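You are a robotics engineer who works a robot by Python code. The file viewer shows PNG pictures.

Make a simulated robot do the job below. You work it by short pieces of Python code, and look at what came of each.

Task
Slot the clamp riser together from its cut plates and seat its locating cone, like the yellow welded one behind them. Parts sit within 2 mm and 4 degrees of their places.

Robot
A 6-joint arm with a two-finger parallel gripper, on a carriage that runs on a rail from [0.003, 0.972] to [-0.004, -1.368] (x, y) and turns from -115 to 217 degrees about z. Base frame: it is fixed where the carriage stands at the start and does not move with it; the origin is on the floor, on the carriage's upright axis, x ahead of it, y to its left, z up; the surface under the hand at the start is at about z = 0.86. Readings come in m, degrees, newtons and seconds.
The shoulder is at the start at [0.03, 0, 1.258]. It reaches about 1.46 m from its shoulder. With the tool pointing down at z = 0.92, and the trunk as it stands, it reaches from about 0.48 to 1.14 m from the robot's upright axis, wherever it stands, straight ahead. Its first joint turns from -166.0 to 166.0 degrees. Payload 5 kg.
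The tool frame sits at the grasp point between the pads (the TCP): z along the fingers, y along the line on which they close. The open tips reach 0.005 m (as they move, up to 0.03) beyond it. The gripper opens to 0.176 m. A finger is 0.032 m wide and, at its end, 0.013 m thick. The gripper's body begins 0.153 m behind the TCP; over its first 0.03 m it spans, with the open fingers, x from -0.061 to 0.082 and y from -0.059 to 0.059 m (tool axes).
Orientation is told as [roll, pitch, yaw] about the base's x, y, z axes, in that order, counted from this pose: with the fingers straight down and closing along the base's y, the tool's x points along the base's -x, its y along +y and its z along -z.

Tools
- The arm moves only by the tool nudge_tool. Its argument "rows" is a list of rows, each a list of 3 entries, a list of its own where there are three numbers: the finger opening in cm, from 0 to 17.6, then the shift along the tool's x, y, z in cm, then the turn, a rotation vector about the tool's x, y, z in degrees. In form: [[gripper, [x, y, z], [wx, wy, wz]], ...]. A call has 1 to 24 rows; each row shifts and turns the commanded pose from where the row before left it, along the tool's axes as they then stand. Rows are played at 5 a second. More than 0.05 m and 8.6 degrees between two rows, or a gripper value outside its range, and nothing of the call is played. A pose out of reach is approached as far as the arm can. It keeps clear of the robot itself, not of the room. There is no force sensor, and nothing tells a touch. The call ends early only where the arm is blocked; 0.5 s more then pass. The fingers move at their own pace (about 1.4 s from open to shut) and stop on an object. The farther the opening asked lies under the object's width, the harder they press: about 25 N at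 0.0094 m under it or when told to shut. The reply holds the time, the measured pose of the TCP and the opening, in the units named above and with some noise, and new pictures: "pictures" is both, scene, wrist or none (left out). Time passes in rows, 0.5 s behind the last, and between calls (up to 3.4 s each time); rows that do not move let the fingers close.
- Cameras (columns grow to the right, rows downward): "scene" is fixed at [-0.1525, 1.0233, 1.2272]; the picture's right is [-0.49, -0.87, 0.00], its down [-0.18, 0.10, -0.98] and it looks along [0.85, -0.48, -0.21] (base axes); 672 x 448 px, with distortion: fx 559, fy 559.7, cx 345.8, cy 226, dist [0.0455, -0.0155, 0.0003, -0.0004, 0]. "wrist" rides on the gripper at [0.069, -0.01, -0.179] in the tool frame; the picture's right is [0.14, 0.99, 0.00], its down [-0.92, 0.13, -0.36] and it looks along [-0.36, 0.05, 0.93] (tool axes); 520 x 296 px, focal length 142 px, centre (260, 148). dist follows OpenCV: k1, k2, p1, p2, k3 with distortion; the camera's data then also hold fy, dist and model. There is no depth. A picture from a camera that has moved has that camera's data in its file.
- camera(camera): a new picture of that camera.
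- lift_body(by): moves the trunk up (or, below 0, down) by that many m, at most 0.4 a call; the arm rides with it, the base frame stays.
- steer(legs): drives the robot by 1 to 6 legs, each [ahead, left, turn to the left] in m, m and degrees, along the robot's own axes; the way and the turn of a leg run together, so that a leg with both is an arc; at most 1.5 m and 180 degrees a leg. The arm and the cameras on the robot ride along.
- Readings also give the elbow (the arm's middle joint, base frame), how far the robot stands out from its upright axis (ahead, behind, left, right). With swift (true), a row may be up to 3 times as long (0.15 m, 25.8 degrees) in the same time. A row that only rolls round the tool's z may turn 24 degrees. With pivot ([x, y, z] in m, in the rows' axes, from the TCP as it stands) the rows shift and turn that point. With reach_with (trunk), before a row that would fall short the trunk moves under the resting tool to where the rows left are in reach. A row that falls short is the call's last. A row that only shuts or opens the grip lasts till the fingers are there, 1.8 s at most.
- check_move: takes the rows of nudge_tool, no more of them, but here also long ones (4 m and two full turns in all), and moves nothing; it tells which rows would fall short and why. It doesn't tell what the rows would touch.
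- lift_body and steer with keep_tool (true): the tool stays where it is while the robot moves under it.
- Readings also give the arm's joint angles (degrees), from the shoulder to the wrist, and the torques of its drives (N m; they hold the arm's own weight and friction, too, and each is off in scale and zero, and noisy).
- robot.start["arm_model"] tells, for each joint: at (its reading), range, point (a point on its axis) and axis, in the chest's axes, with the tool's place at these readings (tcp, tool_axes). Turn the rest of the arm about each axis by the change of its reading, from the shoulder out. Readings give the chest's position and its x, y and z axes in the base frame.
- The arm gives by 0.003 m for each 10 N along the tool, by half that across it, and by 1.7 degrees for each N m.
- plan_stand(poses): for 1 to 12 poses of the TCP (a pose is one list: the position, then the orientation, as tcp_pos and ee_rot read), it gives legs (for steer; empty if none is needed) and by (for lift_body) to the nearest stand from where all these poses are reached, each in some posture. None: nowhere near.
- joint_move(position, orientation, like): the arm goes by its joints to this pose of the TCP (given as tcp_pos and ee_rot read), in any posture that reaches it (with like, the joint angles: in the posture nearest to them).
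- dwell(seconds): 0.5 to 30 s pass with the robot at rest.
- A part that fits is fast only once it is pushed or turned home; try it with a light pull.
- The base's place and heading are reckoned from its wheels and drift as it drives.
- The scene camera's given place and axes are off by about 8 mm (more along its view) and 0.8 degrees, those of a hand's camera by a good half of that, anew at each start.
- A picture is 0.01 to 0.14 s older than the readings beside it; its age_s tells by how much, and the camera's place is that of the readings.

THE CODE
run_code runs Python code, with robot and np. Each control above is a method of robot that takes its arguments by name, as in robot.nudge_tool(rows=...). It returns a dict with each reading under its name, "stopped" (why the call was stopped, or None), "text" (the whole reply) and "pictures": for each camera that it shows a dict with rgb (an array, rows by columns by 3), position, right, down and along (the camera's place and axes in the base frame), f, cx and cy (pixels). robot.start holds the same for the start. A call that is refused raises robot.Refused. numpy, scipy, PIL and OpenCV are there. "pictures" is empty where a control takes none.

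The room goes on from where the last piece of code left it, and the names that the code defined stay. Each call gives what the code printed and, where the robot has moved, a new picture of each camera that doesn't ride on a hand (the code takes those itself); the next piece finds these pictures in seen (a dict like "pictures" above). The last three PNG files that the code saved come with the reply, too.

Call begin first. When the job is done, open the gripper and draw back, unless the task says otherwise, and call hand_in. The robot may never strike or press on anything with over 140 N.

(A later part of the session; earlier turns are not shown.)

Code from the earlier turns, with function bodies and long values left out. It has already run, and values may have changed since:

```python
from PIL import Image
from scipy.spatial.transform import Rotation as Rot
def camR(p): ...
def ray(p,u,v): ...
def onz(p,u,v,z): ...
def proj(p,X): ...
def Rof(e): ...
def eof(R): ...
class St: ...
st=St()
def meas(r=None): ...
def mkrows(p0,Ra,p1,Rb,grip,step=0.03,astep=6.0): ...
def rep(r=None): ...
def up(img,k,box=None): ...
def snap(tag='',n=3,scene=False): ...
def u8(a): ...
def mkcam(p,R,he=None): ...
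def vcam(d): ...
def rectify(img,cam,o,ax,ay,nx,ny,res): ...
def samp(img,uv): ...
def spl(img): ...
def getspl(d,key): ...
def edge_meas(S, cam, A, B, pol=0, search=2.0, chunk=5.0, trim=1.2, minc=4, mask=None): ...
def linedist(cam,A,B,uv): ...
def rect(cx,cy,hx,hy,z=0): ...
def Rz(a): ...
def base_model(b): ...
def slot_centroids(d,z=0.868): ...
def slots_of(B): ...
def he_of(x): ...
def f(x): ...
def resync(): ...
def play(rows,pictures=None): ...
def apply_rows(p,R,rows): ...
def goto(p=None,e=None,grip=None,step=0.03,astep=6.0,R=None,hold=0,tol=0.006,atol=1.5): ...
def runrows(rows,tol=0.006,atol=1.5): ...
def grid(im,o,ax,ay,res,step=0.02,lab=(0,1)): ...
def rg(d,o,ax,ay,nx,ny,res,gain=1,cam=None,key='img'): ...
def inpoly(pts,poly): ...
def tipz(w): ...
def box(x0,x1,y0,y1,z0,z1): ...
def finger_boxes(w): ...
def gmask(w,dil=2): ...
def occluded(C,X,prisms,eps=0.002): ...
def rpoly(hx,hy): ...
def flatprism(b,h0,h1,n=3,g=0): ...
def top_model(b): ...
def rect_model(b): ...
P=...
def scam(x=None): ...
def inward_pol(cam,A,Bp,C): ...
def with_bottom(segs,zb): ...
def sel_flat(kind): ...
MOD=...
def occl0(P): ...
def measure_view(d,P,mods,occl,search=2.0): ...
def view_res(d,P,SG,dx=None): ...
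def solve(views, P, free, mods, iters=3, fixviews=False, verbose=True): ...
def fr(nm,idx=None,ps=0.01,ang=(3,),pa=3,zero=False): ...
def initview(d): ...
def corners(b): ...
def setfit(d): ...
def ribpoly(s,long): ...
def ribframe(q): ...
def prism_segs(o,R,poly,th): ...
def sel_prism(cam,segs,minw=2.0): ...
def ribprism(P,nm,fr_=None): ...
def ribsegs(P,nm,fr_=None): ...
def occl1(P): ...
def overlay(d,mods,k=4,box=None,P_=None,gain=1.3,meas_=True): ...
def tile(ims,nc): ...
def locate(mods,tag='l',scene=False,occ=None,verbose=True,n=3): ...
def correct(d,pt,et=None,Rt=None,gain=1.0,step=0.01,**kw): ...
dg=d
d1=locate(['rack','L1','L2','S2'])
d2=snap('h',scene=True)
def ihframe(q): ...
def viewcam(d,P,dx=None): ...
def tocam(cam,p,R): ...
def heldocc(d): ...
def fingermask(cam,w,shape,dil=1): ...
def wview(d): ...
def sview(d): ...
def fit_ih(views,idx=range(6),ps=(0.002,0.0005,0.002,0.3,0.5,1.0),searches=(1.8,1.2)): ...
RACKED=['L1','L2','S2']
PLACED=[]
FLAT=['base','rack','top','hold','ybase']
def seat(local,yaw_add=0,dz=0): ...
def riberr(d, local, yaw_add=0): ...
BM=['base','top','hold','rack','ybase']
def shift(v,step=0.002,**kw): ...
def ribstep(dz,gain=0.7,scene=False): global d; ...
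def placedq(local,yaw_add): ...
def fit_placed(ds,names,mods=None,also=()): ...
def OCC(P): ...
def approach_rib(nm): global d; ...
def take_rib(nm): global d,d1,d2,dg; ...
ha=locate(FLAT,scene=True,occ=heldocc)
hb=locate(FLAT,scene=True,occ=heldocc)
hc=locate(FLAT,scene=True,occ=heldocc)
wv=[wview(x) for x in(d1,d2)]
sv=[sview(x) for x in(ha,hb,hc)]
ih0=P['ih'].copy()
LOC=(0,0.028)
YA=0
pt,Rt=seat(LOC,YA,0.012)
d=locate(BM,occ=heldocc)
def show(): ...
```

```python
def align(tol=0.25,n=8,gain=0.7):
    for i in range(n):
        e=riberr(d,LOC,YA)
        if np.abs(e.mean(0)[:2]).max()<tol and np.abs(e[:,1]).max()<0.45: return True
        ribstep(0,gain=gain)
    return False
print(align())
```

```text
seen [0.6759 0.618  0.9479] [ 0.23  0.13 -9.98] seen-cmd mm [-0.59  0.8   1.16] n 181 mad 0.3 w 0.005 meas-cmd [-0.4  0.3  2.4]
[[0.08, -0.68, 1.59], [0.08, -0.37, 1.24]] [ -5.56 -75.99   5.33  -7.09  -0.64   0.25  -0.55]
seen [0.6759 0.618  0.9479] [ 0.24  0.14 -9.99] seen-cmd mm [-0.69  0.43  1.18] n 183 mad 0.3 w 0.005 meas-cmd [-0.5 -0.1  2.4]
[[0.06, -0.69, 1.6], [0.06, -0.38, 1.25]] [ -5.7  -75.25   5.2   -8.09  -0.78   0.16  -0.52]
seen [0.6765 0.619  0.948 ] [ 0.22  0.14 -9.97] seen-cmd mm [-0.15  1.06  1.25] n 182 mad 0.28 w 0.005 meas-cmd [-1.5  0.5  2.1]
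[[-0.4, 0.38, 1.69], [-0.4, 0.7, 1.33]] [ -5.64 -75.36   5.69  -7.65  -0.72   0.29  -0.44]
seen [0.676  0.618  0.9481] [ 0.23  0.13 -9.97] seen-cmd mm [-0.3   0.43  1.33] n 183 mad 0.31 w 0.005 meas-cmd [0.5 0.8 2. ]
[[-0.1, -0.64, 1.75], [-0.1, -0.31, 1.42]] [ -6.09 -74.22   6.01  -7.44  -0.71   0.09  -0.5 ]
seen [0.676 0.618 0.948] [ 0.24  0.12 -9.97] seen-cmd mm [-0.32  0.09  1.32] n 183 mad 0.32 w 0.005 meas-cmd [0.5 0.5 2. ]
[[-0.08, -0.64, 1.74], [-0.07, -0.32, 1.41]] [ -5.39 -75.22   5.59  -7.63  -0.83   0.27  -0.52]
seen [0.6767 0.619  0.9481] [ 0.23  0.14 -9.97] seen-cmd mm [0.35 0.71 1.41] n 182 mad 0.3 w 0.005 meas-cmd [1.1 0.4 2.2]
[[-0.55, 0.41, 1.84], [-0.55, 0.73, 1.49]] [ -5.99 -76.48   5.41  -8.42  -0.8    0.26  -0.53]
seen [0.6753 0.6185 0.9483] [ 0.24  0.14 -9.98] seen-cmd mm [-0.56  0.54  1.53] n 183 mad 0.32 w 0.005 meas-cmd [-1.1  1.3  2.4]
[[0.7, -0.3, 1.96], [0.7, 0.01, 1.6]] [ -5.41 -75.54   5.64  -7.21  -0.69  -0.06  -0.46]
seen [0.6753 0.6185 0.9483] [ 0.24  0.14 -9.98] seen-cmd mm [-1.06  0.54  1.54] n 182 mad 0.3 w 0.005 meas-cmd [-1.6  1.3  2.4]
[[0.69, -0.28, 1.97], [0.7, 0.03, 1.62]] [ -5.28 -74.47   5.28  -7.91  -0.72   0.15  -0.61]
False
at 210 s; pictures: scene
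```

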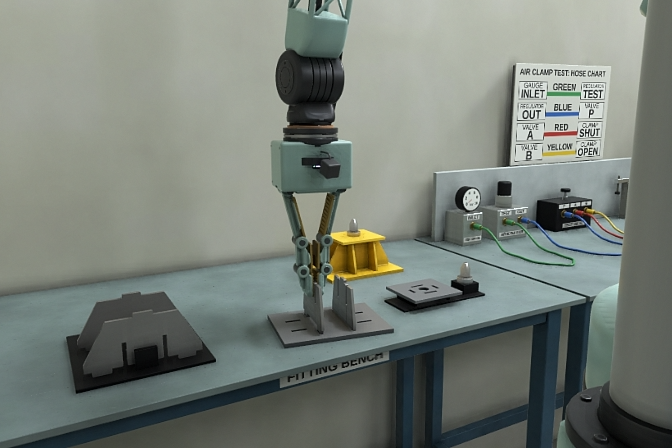

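```python
def okerr(e,ta=0.42,tc=0.45): return np.abs(e[:,0]).max()<ta and np.abs(e[:,1]).max()<tc
def align(n=10,gain=0.4,**kw):
    for i in range(n):
        if okerr(riberr(d,LOC,YA),**kw): return True
        ribstep(0,gain=gain)
    return okerr(riberr(d,LOC,YA),**kw)
ok=align(); print(ok)
if ok: ribstep(-3.5,gain=0,scene=True); show()
```

```text
seen [0.6763 0.6187 0.9479] [ 0.24  0.15 -9.97] seen-cmd mm [-0.41  0.75  1.22] n 182 mad 0.31 w 0.005 meas-cmd [-0.5  0.2  0.4]
[[-0.17, 0.08, 1.66], [-0.17, 0.4, 1.29]] [ -5.66 -74.89   5.54  -7.57  -0.71   0.2   -0.55]
True
seen [0.6764 0.6187 0.9444] [ 0.23  0.14 -9.97] seen-cmd mm [-0.28  0.76  1.21] n 186 mad 0.23 w 0.005 meas-cmd [0.2 0.1 1.5]
[[-0.3, 0.1, -1.86], [-0.3, 0.43, -2.22]] [ -5.84 -75.39   6.41  -7.89  -0.81   0.3   -0.51]
at 212 s; pictures: scene, b.png
```

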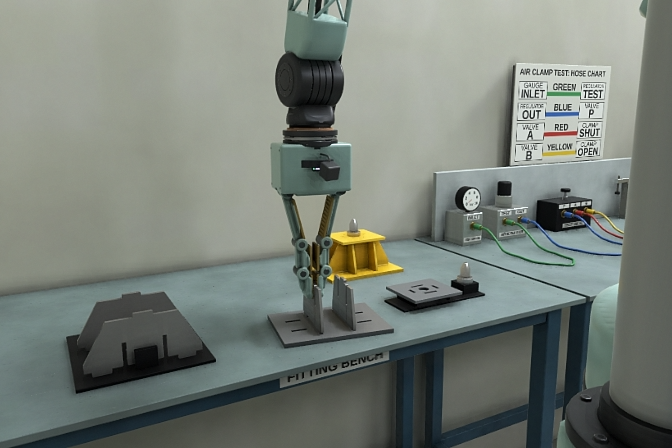

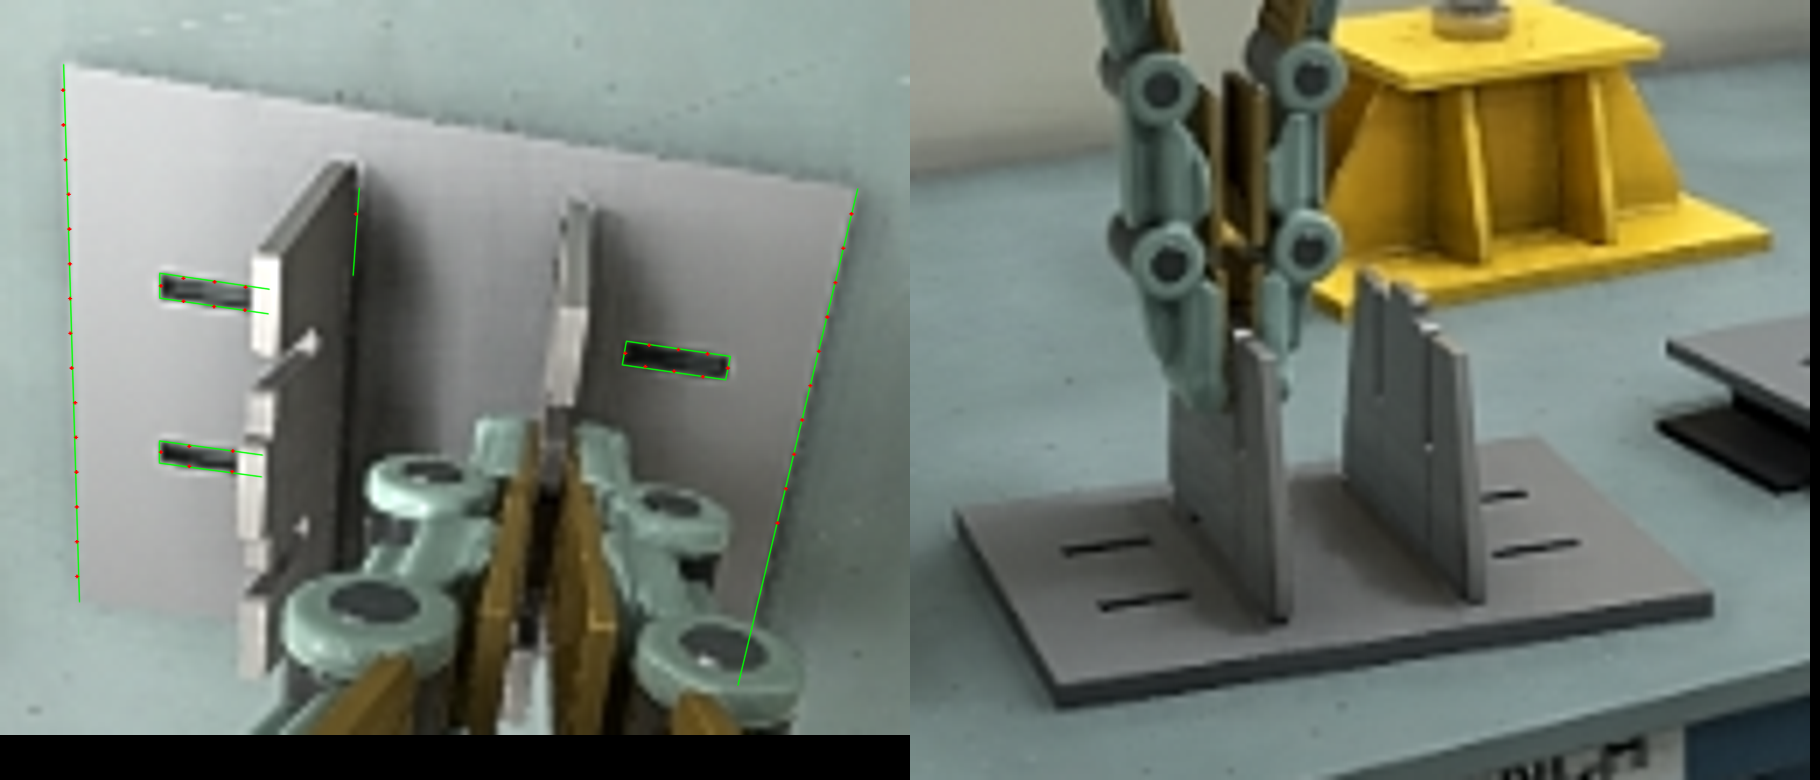

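```python
def seat_down():
    ribstep(-3.3,gain=0)
    ribstep(-(riberr(d,LOC,YA)[:,2].mean()+6.5),gain=0)
    ribstep(-1.0,gain=0,scene=True); show()
    return riberr(d,LOC,YA)[:,2].mean()<-6.0
def release(nm,g=2.2):
    global d
    shift([0,0,0.7]); goto(grip=0.9); goto(grip=g)
    d=locate(BM,occ=heldocc)
    shift([0,0,45],step=0.009)
    P[nm]=placedq(LOC,YA); PLACED.append(nm)
if seat_down():
    release('S2')
    goto([0.70,0.60,1.0],step=0.02,grip=8); da=locate(BM,scene=True)
    goto([0.68,0.60,1.0],[0,0,35],grip=12); db=locate(BM)
    goto([0.675,0.60,0.99],[0,0,79.8]); dc=locate(BM)
    goto([0.68,0.665,0.99],[0,0,79.8]); dd=locate(BM)
    goto([0.66,0.54,0.99],[0,0,79.8]); de=locate(BM)
    vs=fit_placed([da,db,dc,dd,de],['S1','S2'])
    tile([overlay(v,['base','S1','S2'],5) for v in vs],3).save('c.png')
```

```text
seen [0.6763 0.6188 0.9412] [ 0.23  0.15 -9.98] seen-cmd mm [-0.34  0.81  1.22] n 188 mad 0.28 w 0.005 meas-cmd [0.  1.4 1.5]
[[-0.22, 0.14, -5.14], [-0.22, 0.45, -5.51]] [ -5.81 -75.26   4.78  -7.46  -0.88   0.17  -0.48]
seen [0.6763 0.6187 0.9403] [ 0.23  0.09 -9.98] seen-cmd mm [-0.32  0.78  1.54] n 186 mad 0.31 w 0.005 meas-cmd [-0.7  0.2  1.8]
[[-0.34, 0.12, -6.04], [-0.34, 0.44, -6.32]] [ -5.75 -75.53   5.74  -7.64  -0.77   0.24  -0.53]
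seen [0.6761 0.6188 0.9401] [ 0.25 -0.13 -9.96] seen-cmd mm [-0.6   0.8   2.31] n 188 mad 0.28 w 0.005 meas-cmd [-1.   0.2  2.6]
[[-0.36, 0.12, -6.43], [-0.36, 0.45, -6.39]] [ -5.14 -72.74   5.58  -6.9   -0.81  -0.19  -0.54]
seen [0.6761 0.6188 0.9401] [ 0.25 -0.09 -9.97] seen-cmd mm [-0.56  0.79  1.66] n 187 mad 0.31 w 0.022 meas-cmd [-0.9  0.2  1.9]
seen [0.6992 0.6004 1.0013] [-0.08  0.36 -9.94] seen-cmd mm [-0.82  0.39  1.25] n 174 mad 0.21 w 0.0801 meas-cmd [-1.7 -0.2  1.7]
seen [0.6796 0.6008 1.0016] [ 0.18 -0.17 34.67] seen-cmd mm [-0.35  0.77  1.64] n 165 mad 0.22 w 0.12 meas-cmd [-0.7 -0.8  1.1]
seen [0.6744 0.6007 0.9919] [-0.21 -0.19 79.48] seen-cmd mm [-0.63  0.68  1.85] n 132 mad 0.41 w 0.12 meas-cmd [-0.9  1.4  2.2]
seen [0.68   0.666  0.9919] [-0.16 -0.11 79.46] seen-cmd mm [-0.03  1.04  1.85] n 148 mad 0.3 w 0.12 meas-cmd [-0.1  1.6  1.5]
seen [0.6609 0.5407 0.9922] [-0.01 -0.1  79.5 ] seen-cmd mm [0.87 0.68 2.25] n 146 mad 0.38 w 0.12 meas-cmd [-0.5  0.3  1.9]
S1 foot [ -0.01 -27.75   0.56] top [ -0.01 -27.69  70.56] yaw -89.75 lean -0.05
S2 foot [ 0.29 28.19  0.57] top [ 0.29 28.28 70.57] yaw -89.74 lean -0.07
at 229 s; pictures: scene, b.png
```

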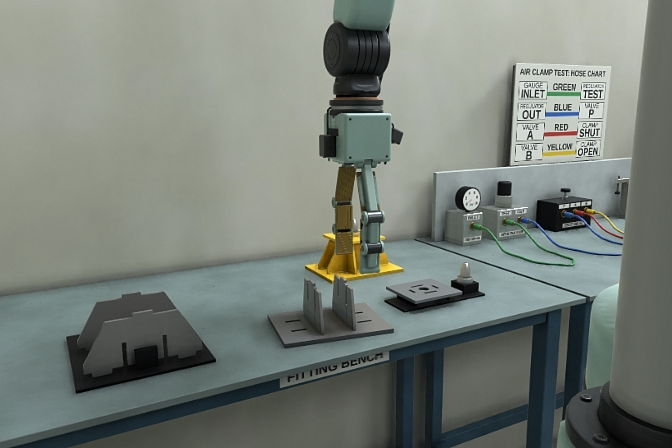

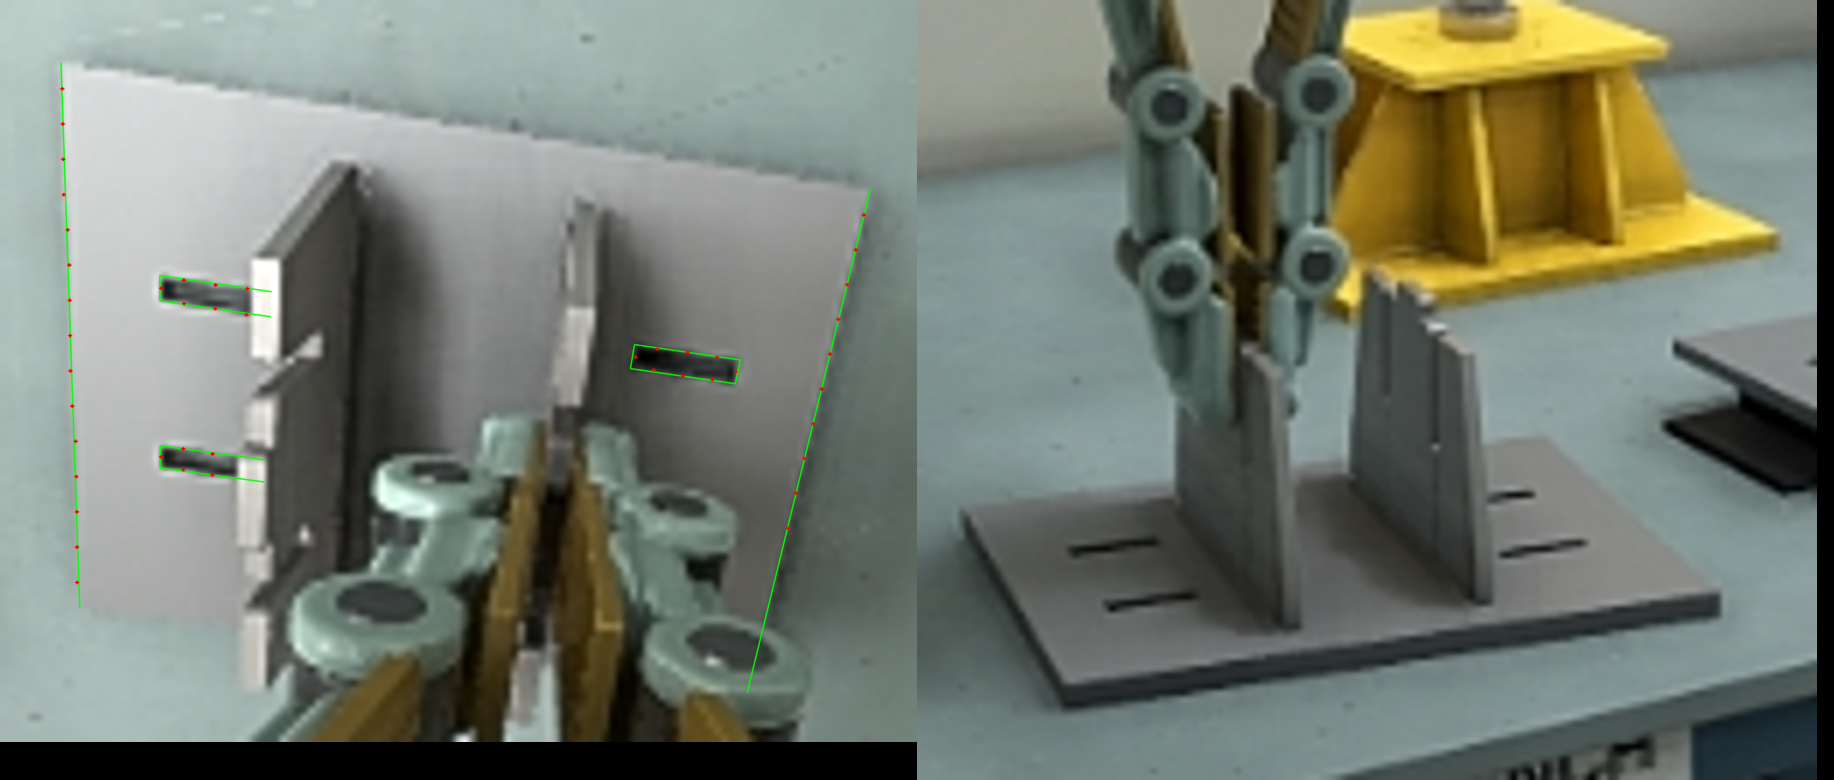

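```python
def reanchor(ds):
    DR=Rot.from_matrix([x['fR']@x['cR'].T for x in ds]).mean().as_matrix(); Dt=np.mean([x['fp']-DR@x['cp'] for x in ds],0)
    print('reanchor',((DR@st.p+Dt-st.p)*1000).round(2),np.degrees(Rot.from_matrix(DR).as_rotvec()).round(2))
    st.p=DR@st.p+Dt; st.R=DR@st.R
reanchor([ha,hb,hc,d,da,db,dc,dd,de])
tile([overlay(v,['base','S1','S2'],4) for v in vs],3).save('c.png')
q=P['L2'].copy(); print(q)
P['L2_']=q.copy(); P['L2_'][0]=0.7556
approach_rib('L2_')
```

```text
reanchor [-0.47  0.76  1.3 ] [ 0.13 -0.08 -0.15]
[ 0.7563  0.9     0.8733  0.4375 -1.703   0.3286]
seen [0.7563 0.9003 0.9852] [ 0.27  0.12 89.91] seen-cmd mm [0.66 0.27 0.21] n 108 mad 0.28 w 0.0244 meas-cmd [0.4 0.2 0.6]
seen [0.7559 0.8996 0.9602] [-0.34 -0.11 89.85] seen-cmd mm [ 0.93 -0.15  0.37] n 111 mad 0.27 w 0.0244 meas-cmd [ 0.6 -0.8  0.4]
seen [0.7549 0.8999 0.9452] [-0.34 -0.16 89.84] seen-cmd mm [ 0.19 -0.3   0.53] n 118 mad 0.31 w 0.0244 meas-cmd [-0.1 -0.4  0.5]
at 238 s; pictures: scene, c.png, pick.png
```

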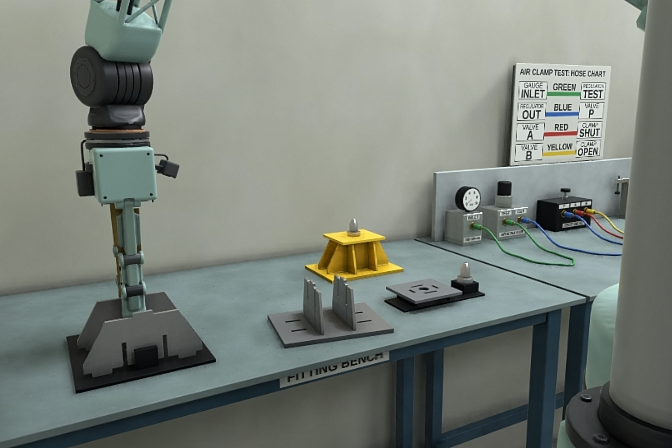

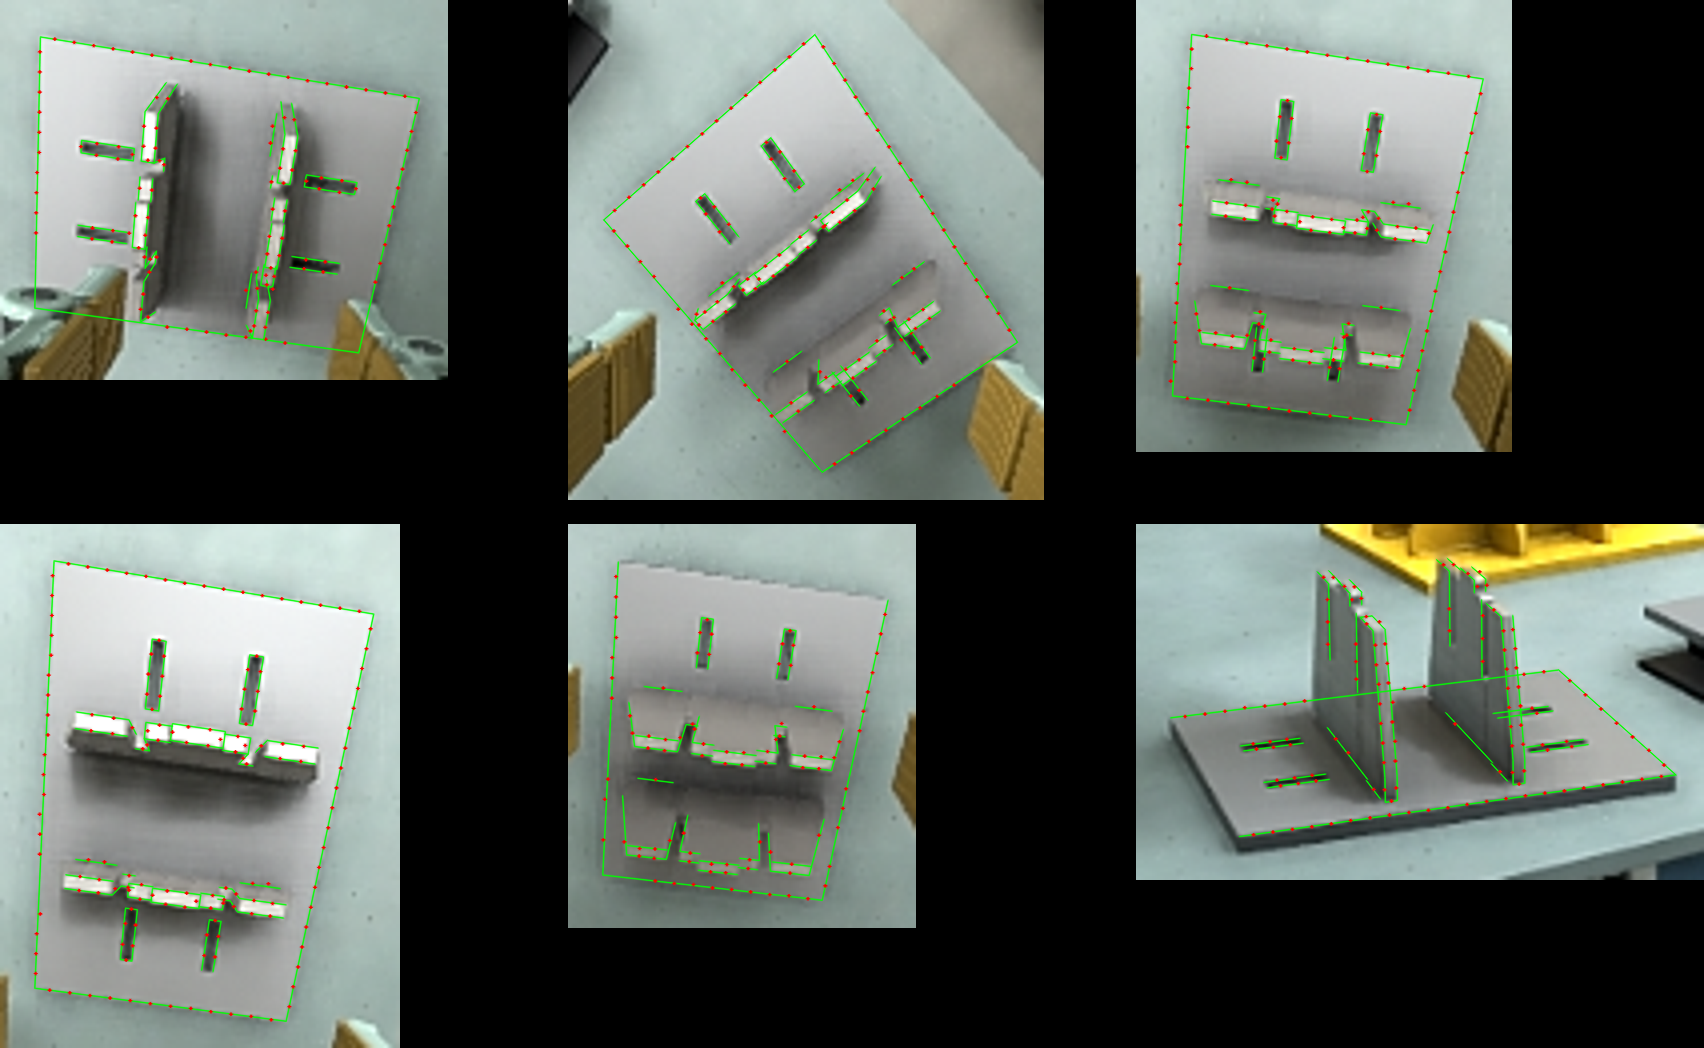

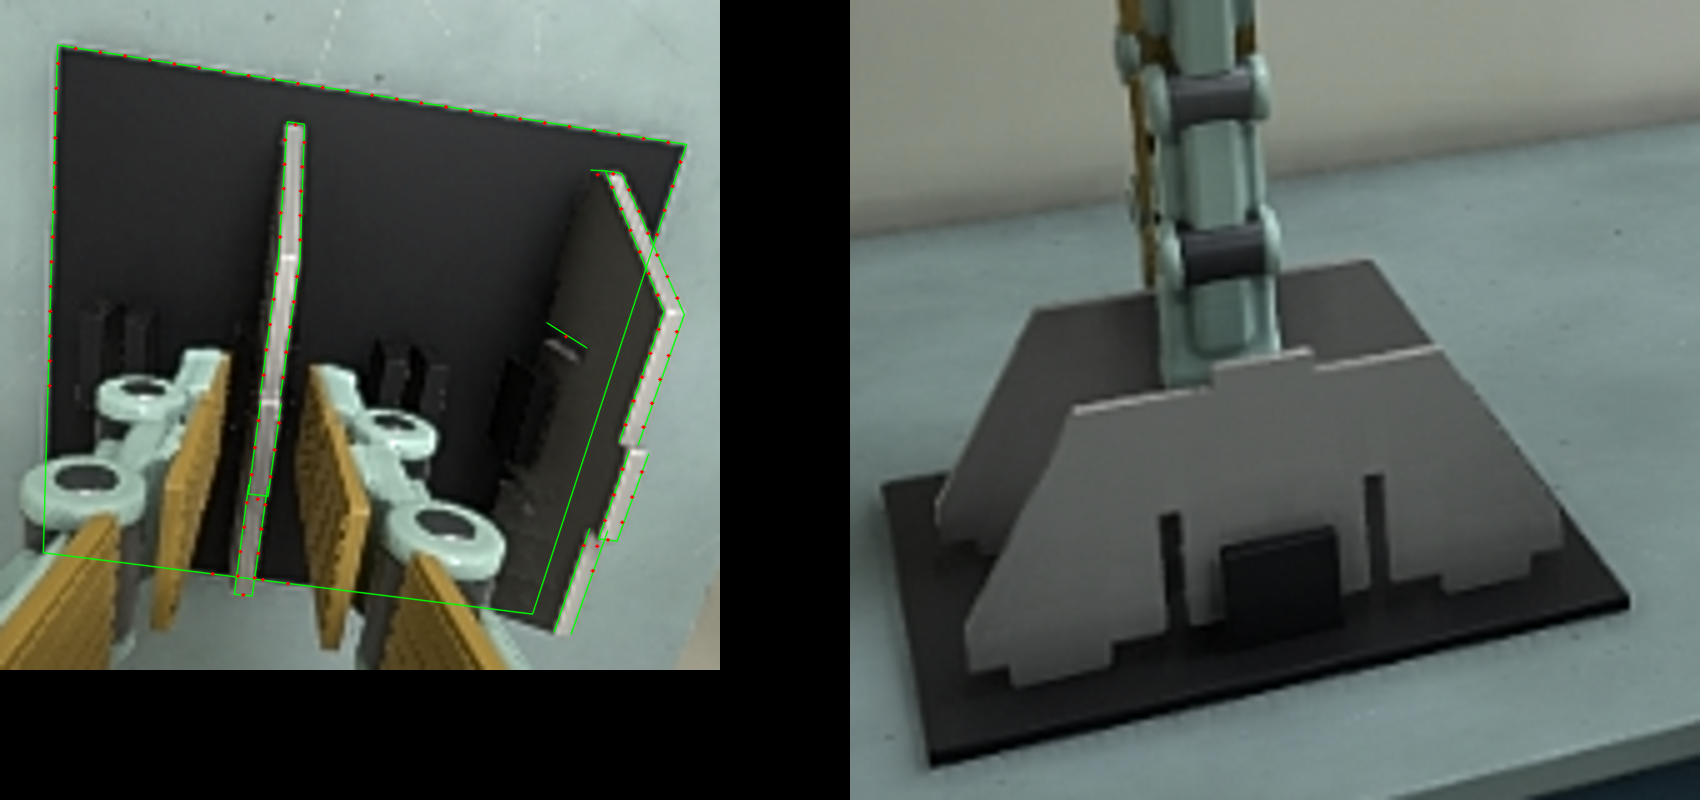

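```python
shift([0.9,0,0])
take_rib('L2')
def measure_ih():
    global ha,hb,hc,wv,sv
    goto([0.66,0.76,1.06],[0,0,70]); goto([0.64,0.70,1.04],[0,0,70])
    ha=locate(FLAT+PLACED,scene=True,occ=heldocc)
    goto([0.65,0.68,1.04],[0,0,-23]); hc=locate(FLAT+PLACED,scene=True,occ=heldocc)
    goto([0.66,0.64,1.04],[0,0,30]); hb=locate(FLAT+PLACED,scene=True,occ=heldocc)
    wv=[wview(x) for x in(d1,d2)]; sv=[sview(x) for x in(ha,hb,hc)]
    ih0=P['ih'].copy()
    fit_ih(wv); P['ih']=ih0.copy(); fit_ih(sv); P['ih']=ih0.copy(); fit_ih(wv+sv)
    tile([overlay(v,['ih'],6) for v in wv[:1]+sv],2).save('ih.png')
measure_ih()
```

```text
seen [0.7559 0.9003 0.9449] [-0.42 -0.1  89.91] seen-cmd mm [0.32 0.09 0.23] n 88 mad 0.26 w 0.0046 meas-cmd [ 0.6 -0.9  0.5]
expected in hand [ 0.359  0.084 71.529]
seen [0.7558 0.8997 0.9561] [-0.37 -0.11 89.9 ] seen-cmd mm [ 0.24 -0.54 -0.52] n 83 mad 0.26 w 0.0046 meas-cmd [-0.5 -1.1 -0.1]
seen [0.6405 0.6993 1.0392] [ 0.09  0.17 69.9 ] seen-cmd mm [ 0.49 -0.67 -0.8 ] n 145 mad 0.59 w 0.0046 meas-cmd [ 0.2 -0.6 -0.4]
seen [0.6503 0.6794 1.0396] [ -0.07   0.11 -23.16] seen-cmd mm [ 0.3  -0.59 -0.35] n 114 mad 0.19 w 0.0046 meas-cmd [ 0.2 -0.6 -0.2]
seen [0.66   0.6393 1.0393] [-0.11  0.07 29.9 ] seen-cmd mm [-0.03 -0.68 -0.74] n 145 mad 0.23 w 0.0046 meas-cmd [-0.1 -1.5  0. ]
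ih [-0.6   0.01 70.69 -0.06 -0.05  0.33] sd [0.27 0.23 1.78 0.1  0.18 0.92] [21, 21]
ih [-0.68  0.14 72.13  0.04  0.25  0.22] sd [0.07 0.13 0.08 0.1  0.24 0.1 ] [54, 27, 35]
ih [-0.68  0.21 72.11 -0.05 -0.15  0.21] sd [0.06 0.11 0.08 0.07 0.1  0.1 ] [22, 22, 54, 27, 35]
at 255 s; pictures: scene, ih.png
```

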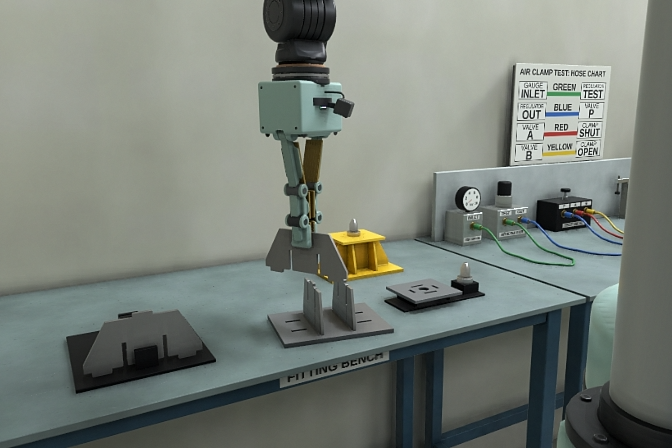

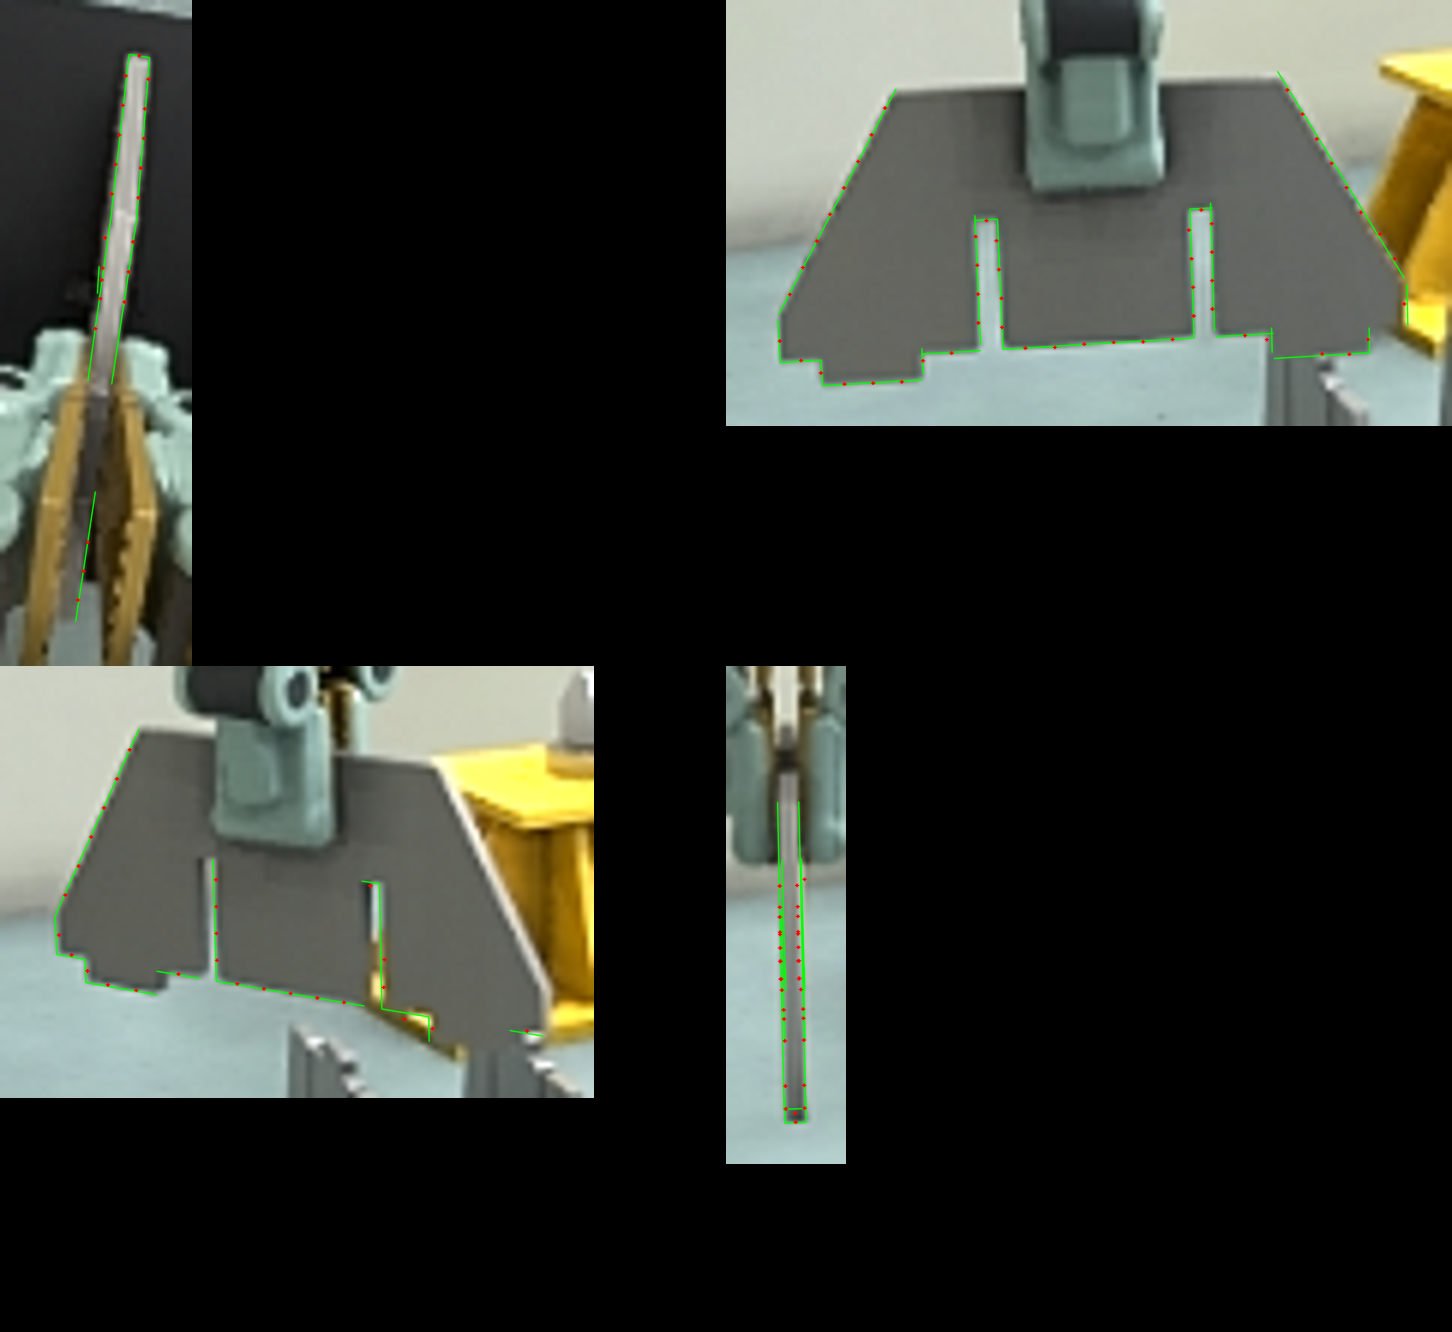

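```python
def resid_report(x):
    cam=viewcam(x,P)
    for nm,rows in x['M'].items():
        s=MOD[nm][0](P)[rows[:,0].astype(int)]
        r_=linedist(cam,s[:,0],s[:,1],rows[:,1:3])-rows[:,4]*P['bias'][0]
        print(nm,{int(i):(round(float(r_[rows[:,0]==i].mean()),2),int((rows[:,0]==i).sum())) for i in sorted(set(rows[:,0]))})
resid_report(ha); print(); resid_report(dc); print(ha['dx'],dc['dx'])
Image.fromarray(overlay(ha,FLAT+PLACED,4,box=(60,0,460,200))).save('a2.png')
```

```text
base {0: (0.02, 14), 1: (-0.03, 16), 2: (-0.15, 10), 3: (0.07, 14), 4: (0.19, 1), 5: (0.24, 3), 6: (0.17, 1), 7: (0.02, 3), 13: (0.0, 2), 15: (0.03, 2), 20: (0.2, 1), 21: (0.28, 3), 23: (-0.01, 3), 29: (0.21, 2), 31: (-0.01, 2)}
rack {2: (0.03, 6)}
ybase {1: (-0.04, 3)}
S1 {5: (-0.08, 1), 6: (-0.1, 2), 8: (0.26, 1), 9: (0.06, 1), 10: (-0.04, 1), 12: (-0.18, 2), 14: (0.02, 1), 16: (0.11, 1), 17: (-0.01, 1), 18: (-0.29, 2), 19: (0.05, 2), 32: (0.09, 2), 33: (0.22, 1), 36: (-0.02, 1), 38: (0.08, 2), 40: (0.0, 1), 42: (0.47, 1), 44: (0.09, 2), 45: (0.23, 2), 58: (-0.38, 1), 62: (0.67, 1), 64: (0.1, 1), 70: (0.65, 1)}
S2 {6: (-0.11, 2), 7: (0.41, 1), 8: (0.37, 1), 10: (0.23, 1), 12: (0.02, 2), 14: (-0.08, 1), 16: (0.27, 1), 18: (0.22, 2), 19: (-0.13, 1), 32: (-0.14, 2), 33: (0.13, 1), 34: (0.04, 1), 36: (0.27, 1), 38: (-0.15, 2), 40: (-0.1, 1), 42: (-0.07, 1), 44: (0.24, 2), 45: (-0.49, 1), 58: (-0.02, 1), 62: (0.37, 1), 64: (0.16, 1), 70: (0.62, 1)}

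base {0: (0.02, 14), 1: (0.04, 16), 2: (0.09, 10), 3: (0.04, 17), 4: (-0.01, 1), 5: (0.12, 2), 6: (0.17, 1), 7: (0.21, 2), 8: (0.75, 2), 13: (0.1, 1), 15: (0.03, 1), 16: (0.3, 1), 20: (0.16, 1), 21: (0.09, 2), 22: (-0.22, 1), 23: (0.08, 2), 24: (0.56, 2), 29: (0.11, 2), 31: (0.07, 1), 32: (0.19, 1)}
top {1: (0.01, 4), 3: (-0.03, 4), 18: (0.27, 1)}
hold {1: (0.01, 2), 3: (0.14, 2), 6: (0.05, 7)}
rack {1: (-0.05, 7), 3: (0.0, 9), 4: (-0.0, 15)}
ybase {1: (0.08, 3)}
S1 {6: (0.05, 2), 8: (-0.06, 1), 10: (0.01, 1), 12: (0.03, 2), 14: (-0.14, 1), 17: (0.03, 1), 18: (-0.09, 2), 19: (-0.32, 1), 32: (-0.02, 2), 34: (0.59, 1), 35: (-0.09, 1), 36: (0.12, 1), 38: (0.04, 2), 40: (-0.09, 1), 41: (-0.67, 1), 42: (0.27, 1), 43: (0.19, 1), 44: (0.03, 2), 62: (0.2, 1), 64: (0.63, 1), 65: (-0.26, 1), 67: (-0.05, 1)}
S2 {5: (0.06, 2), 6: (-0.03, 2), 7: (-0.36, 1), 8: (0.11, 1), 10: (0.02, 1), 12: (0.08, 2), 14: (-0.01, 1), 16: (0.15, 1), 18: (0.05, 2), 19: (-0.17, 1), 32: (-0.16, 2), 34: (-0.46, 1), 35: (0.07, 1), 36: (-0.25, 1), 38: (-0.02, 2), 40: (-0.23, 1), 41: (-0.02, 1), 42: (-0.31, 1), 44: (-0.05, 2)}
[-0.036  -0.345  -0.6723  0.018  -0.0184  0.0291] [ 0.1751 -0.1751  0.8345 -0.0047  0.0468 -0.0455]
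at 255 s; pictures: a2.png
```

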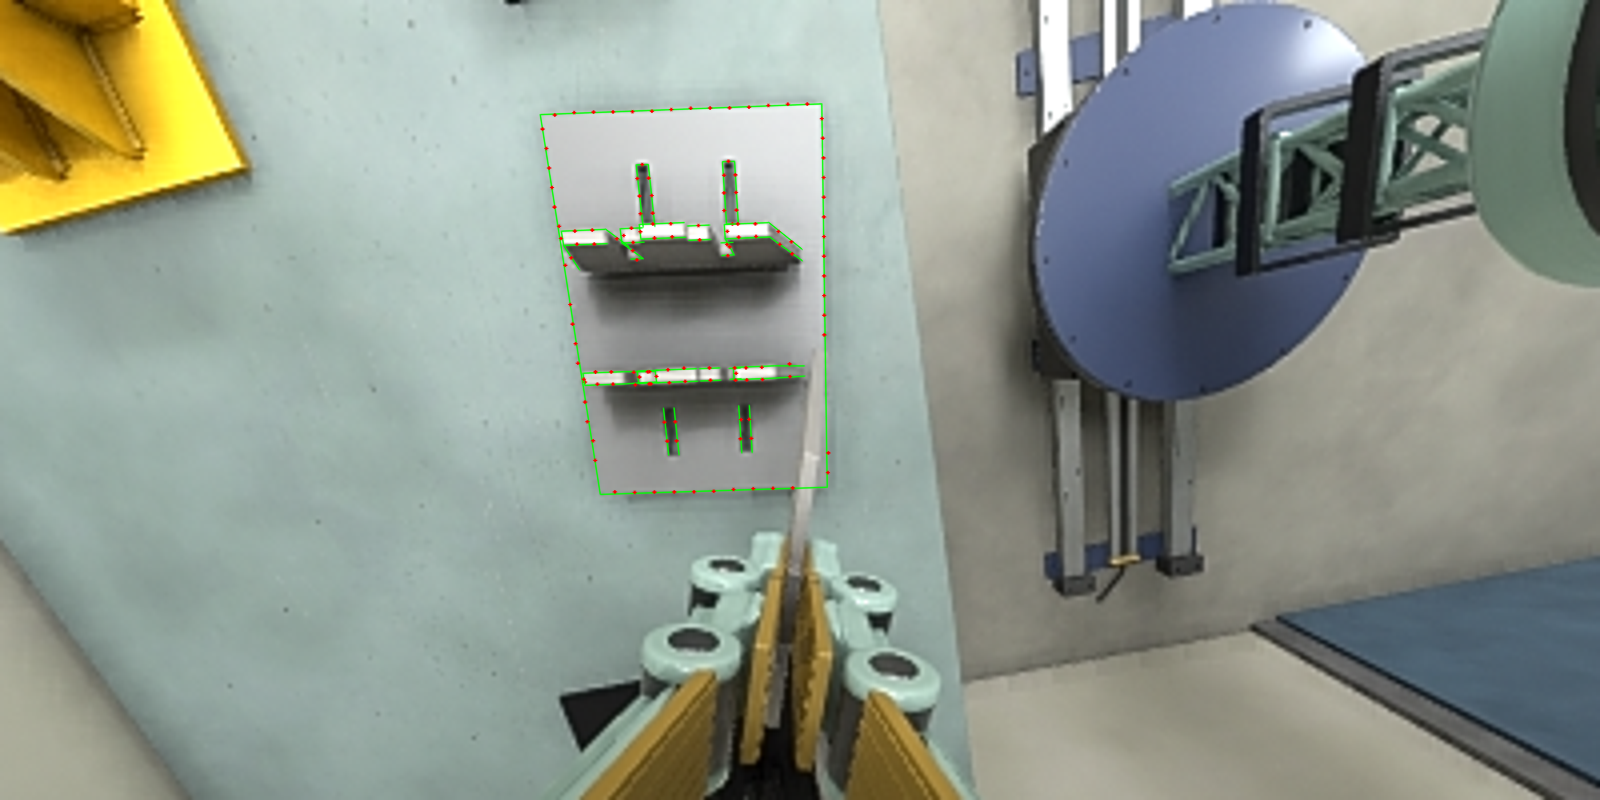

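```python
P['ih']=np.array([-0.00066,0.0001,0.0721,-0.03,-0.05,0.15])
LOC=(0.0221,0.0002); YA=90
BM=['base','top','hold','rack','ybase','S1','S2']
pt,Rt=seat(LOC,YA,0.10); goto(pt,R=Rt,step=0.015)
d=locate(BM,occ=heldocc); print(riberr(d,LOC,YA).round(2).tolist())
pt,Rt=seat(LOC,YA,0.075); correct(d,pt,Rt=Rt,step=0.005,gain=1)
d=locate(BM,occ=heldocc,scene=True); print(riberr(d,LOC,YA).round(2).tolist())
def show(): tile([overlay(d,['base']+PLACED,6),np.array(up(u8(d['simg']),6,(260,220,410,360)))],2).save('b.png')
show()
```

```text
seen [0.6925 0.5862 1.0395] [ 0.01 -0.2  79.58] seen-cmd mm [ 0.01 -0.54 -0.04] n 103 mad 0.44 w 0.0046 meas-cmd [-0.2 -0.6  0.1]
[[0.45, 0.17, 92.93], [0.45, -0.24, 93.04]]
seen [0.6927 0.5866 1.0144] [ 0.02 -0.19 80.04] seen-cmd mm [ 0.18 -0.66 -0.18] n 104 mad 0.36 w 0.0046 meas-cmd [ 0.3 -1.8 -0.3]
[[0.04, -0.35, 67.84], [0.04, 0.18, 67.91]]
at 260 s; pictures: scene, b.png
```

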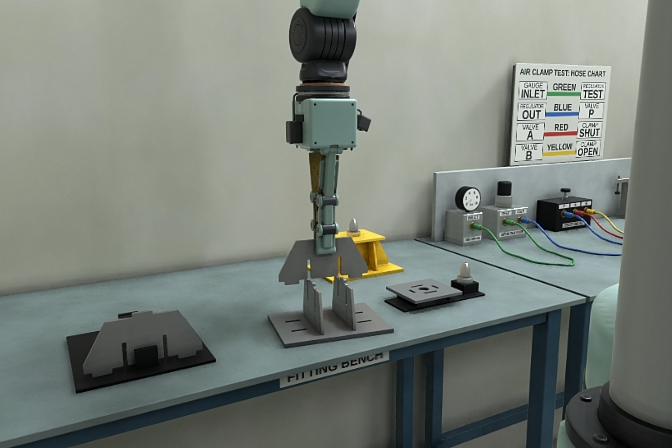

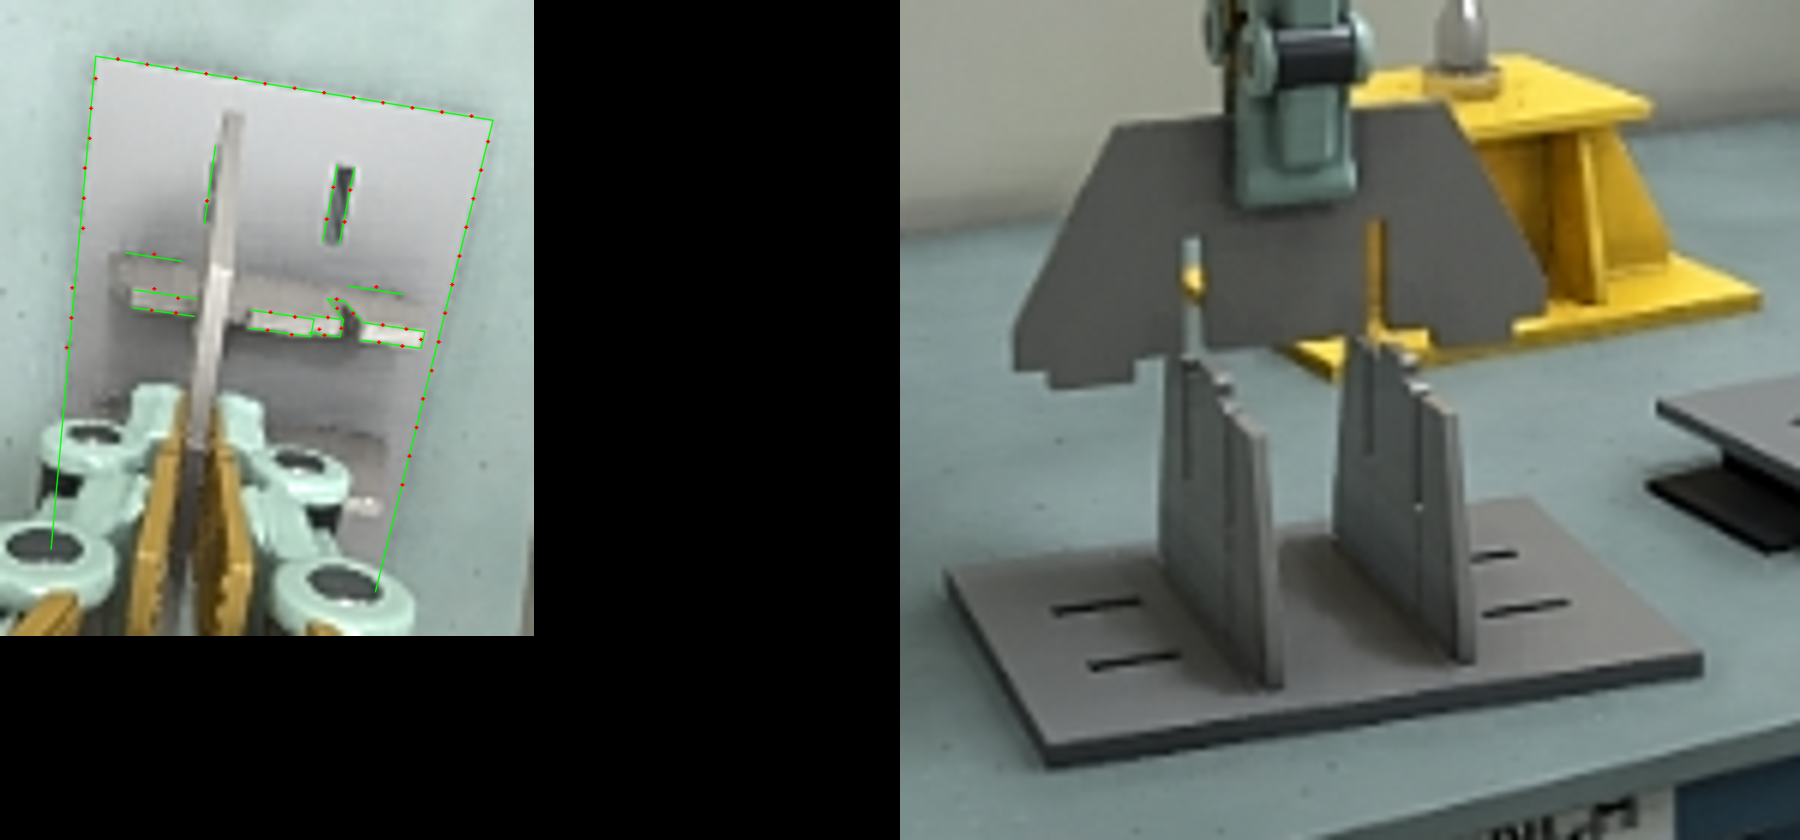

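```python
def lag(): return (d['fp']-d['cp'])[2]*1000
def down_to(h,gain=0,maxlag=1.3,scene=False):
    l0=lag(); ribstep(-(riberr(d,LOC,YA)[:,2].mean()-h),gain=gain,scene=scene)
    if lag()-l0>maxlag: print('LAG',lag()-l0); return False
    return True
ok=True
for h in (64.5,60.5,52,40,31):
    if not down_to(h,scene=(h==31)): ok=False; break
if 'simg' not in d: d=locate(BM,occ=heldocc,scene=True)
show()
```

```text
seen [0.6929 0.5866 1.0116] [ 0.05 -0.21 80.07] seen-cmd mm [ 0.42 -0.63  0.41] n 99 mad 0.3 w 0.0046 meas-cmd [ 0.2 -1.4  1.5]
[[-0.07, -0.58, 65.03], [-0.07, 0.02, 65.16]] [ -5.88 -73.98   5.36  -9.36  -0.72   0.03  -0.51]
seen [0.6928 0.5867 1.0069] [-0.01 -0.14 80.1 ] seen-cmd mm [ 0.33 -0.52  0.3 ] n 99 mad 0.46 w 0.0046 meas-cmd [-0.1 -1.8  0.9]
[[-0.07, -0.58, 60.4], [-0.06, 0.09, 60.39]] [ -6.11 -74.52   5.71  -9.06  -0.78   0.13  -0.47]
seen [0.6932 0.5863 0.9983] [ 0.06 -0.18 80.04] seen-cmd mm [ 0.71 -0.94  0.04] n 98 mad 0.44 w 0.0046 meas-cmd [ 1.  -1.6  0.3]
[[0.23, -0.87, 51.71], [0.24, -0.33, 51.77]] [ -5.57 -74.27   5.17  -9.56  -0.78   0.17  -0.56]
seen [0.6928 0.586  0.986 ] [ 0.05 -0.17 80.09] seen-cmd mm [ 0.29 -1.24 -0.47] n 99 mad 0.36 w 0.0046 meas-cmd [ 0.3 -1.9 -0.7]
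[[0.62, -0.58, 39.47], [0.62, 0.06, 39.51]] [ -5.65 -74.92   5.6   -9.52  -0.68   0.04  -0.52]
seen [0.693  0.586  0.9781] [ 0.07 -0.18 80.08] seen-cmd mm [ 0.56 -1.18  0.16] n 104 mad 0.26 w 0.0046 meas-cmd [ 0.5 -2.   0.3]
[[0.5, -0.79, 31.6], [0.5, -0.16, 31.66]] [ -5.31 -76.28   5.3   -8.76  -0.71   0.11  -0.59]
at 268 s; pictures: scene, b.png
```

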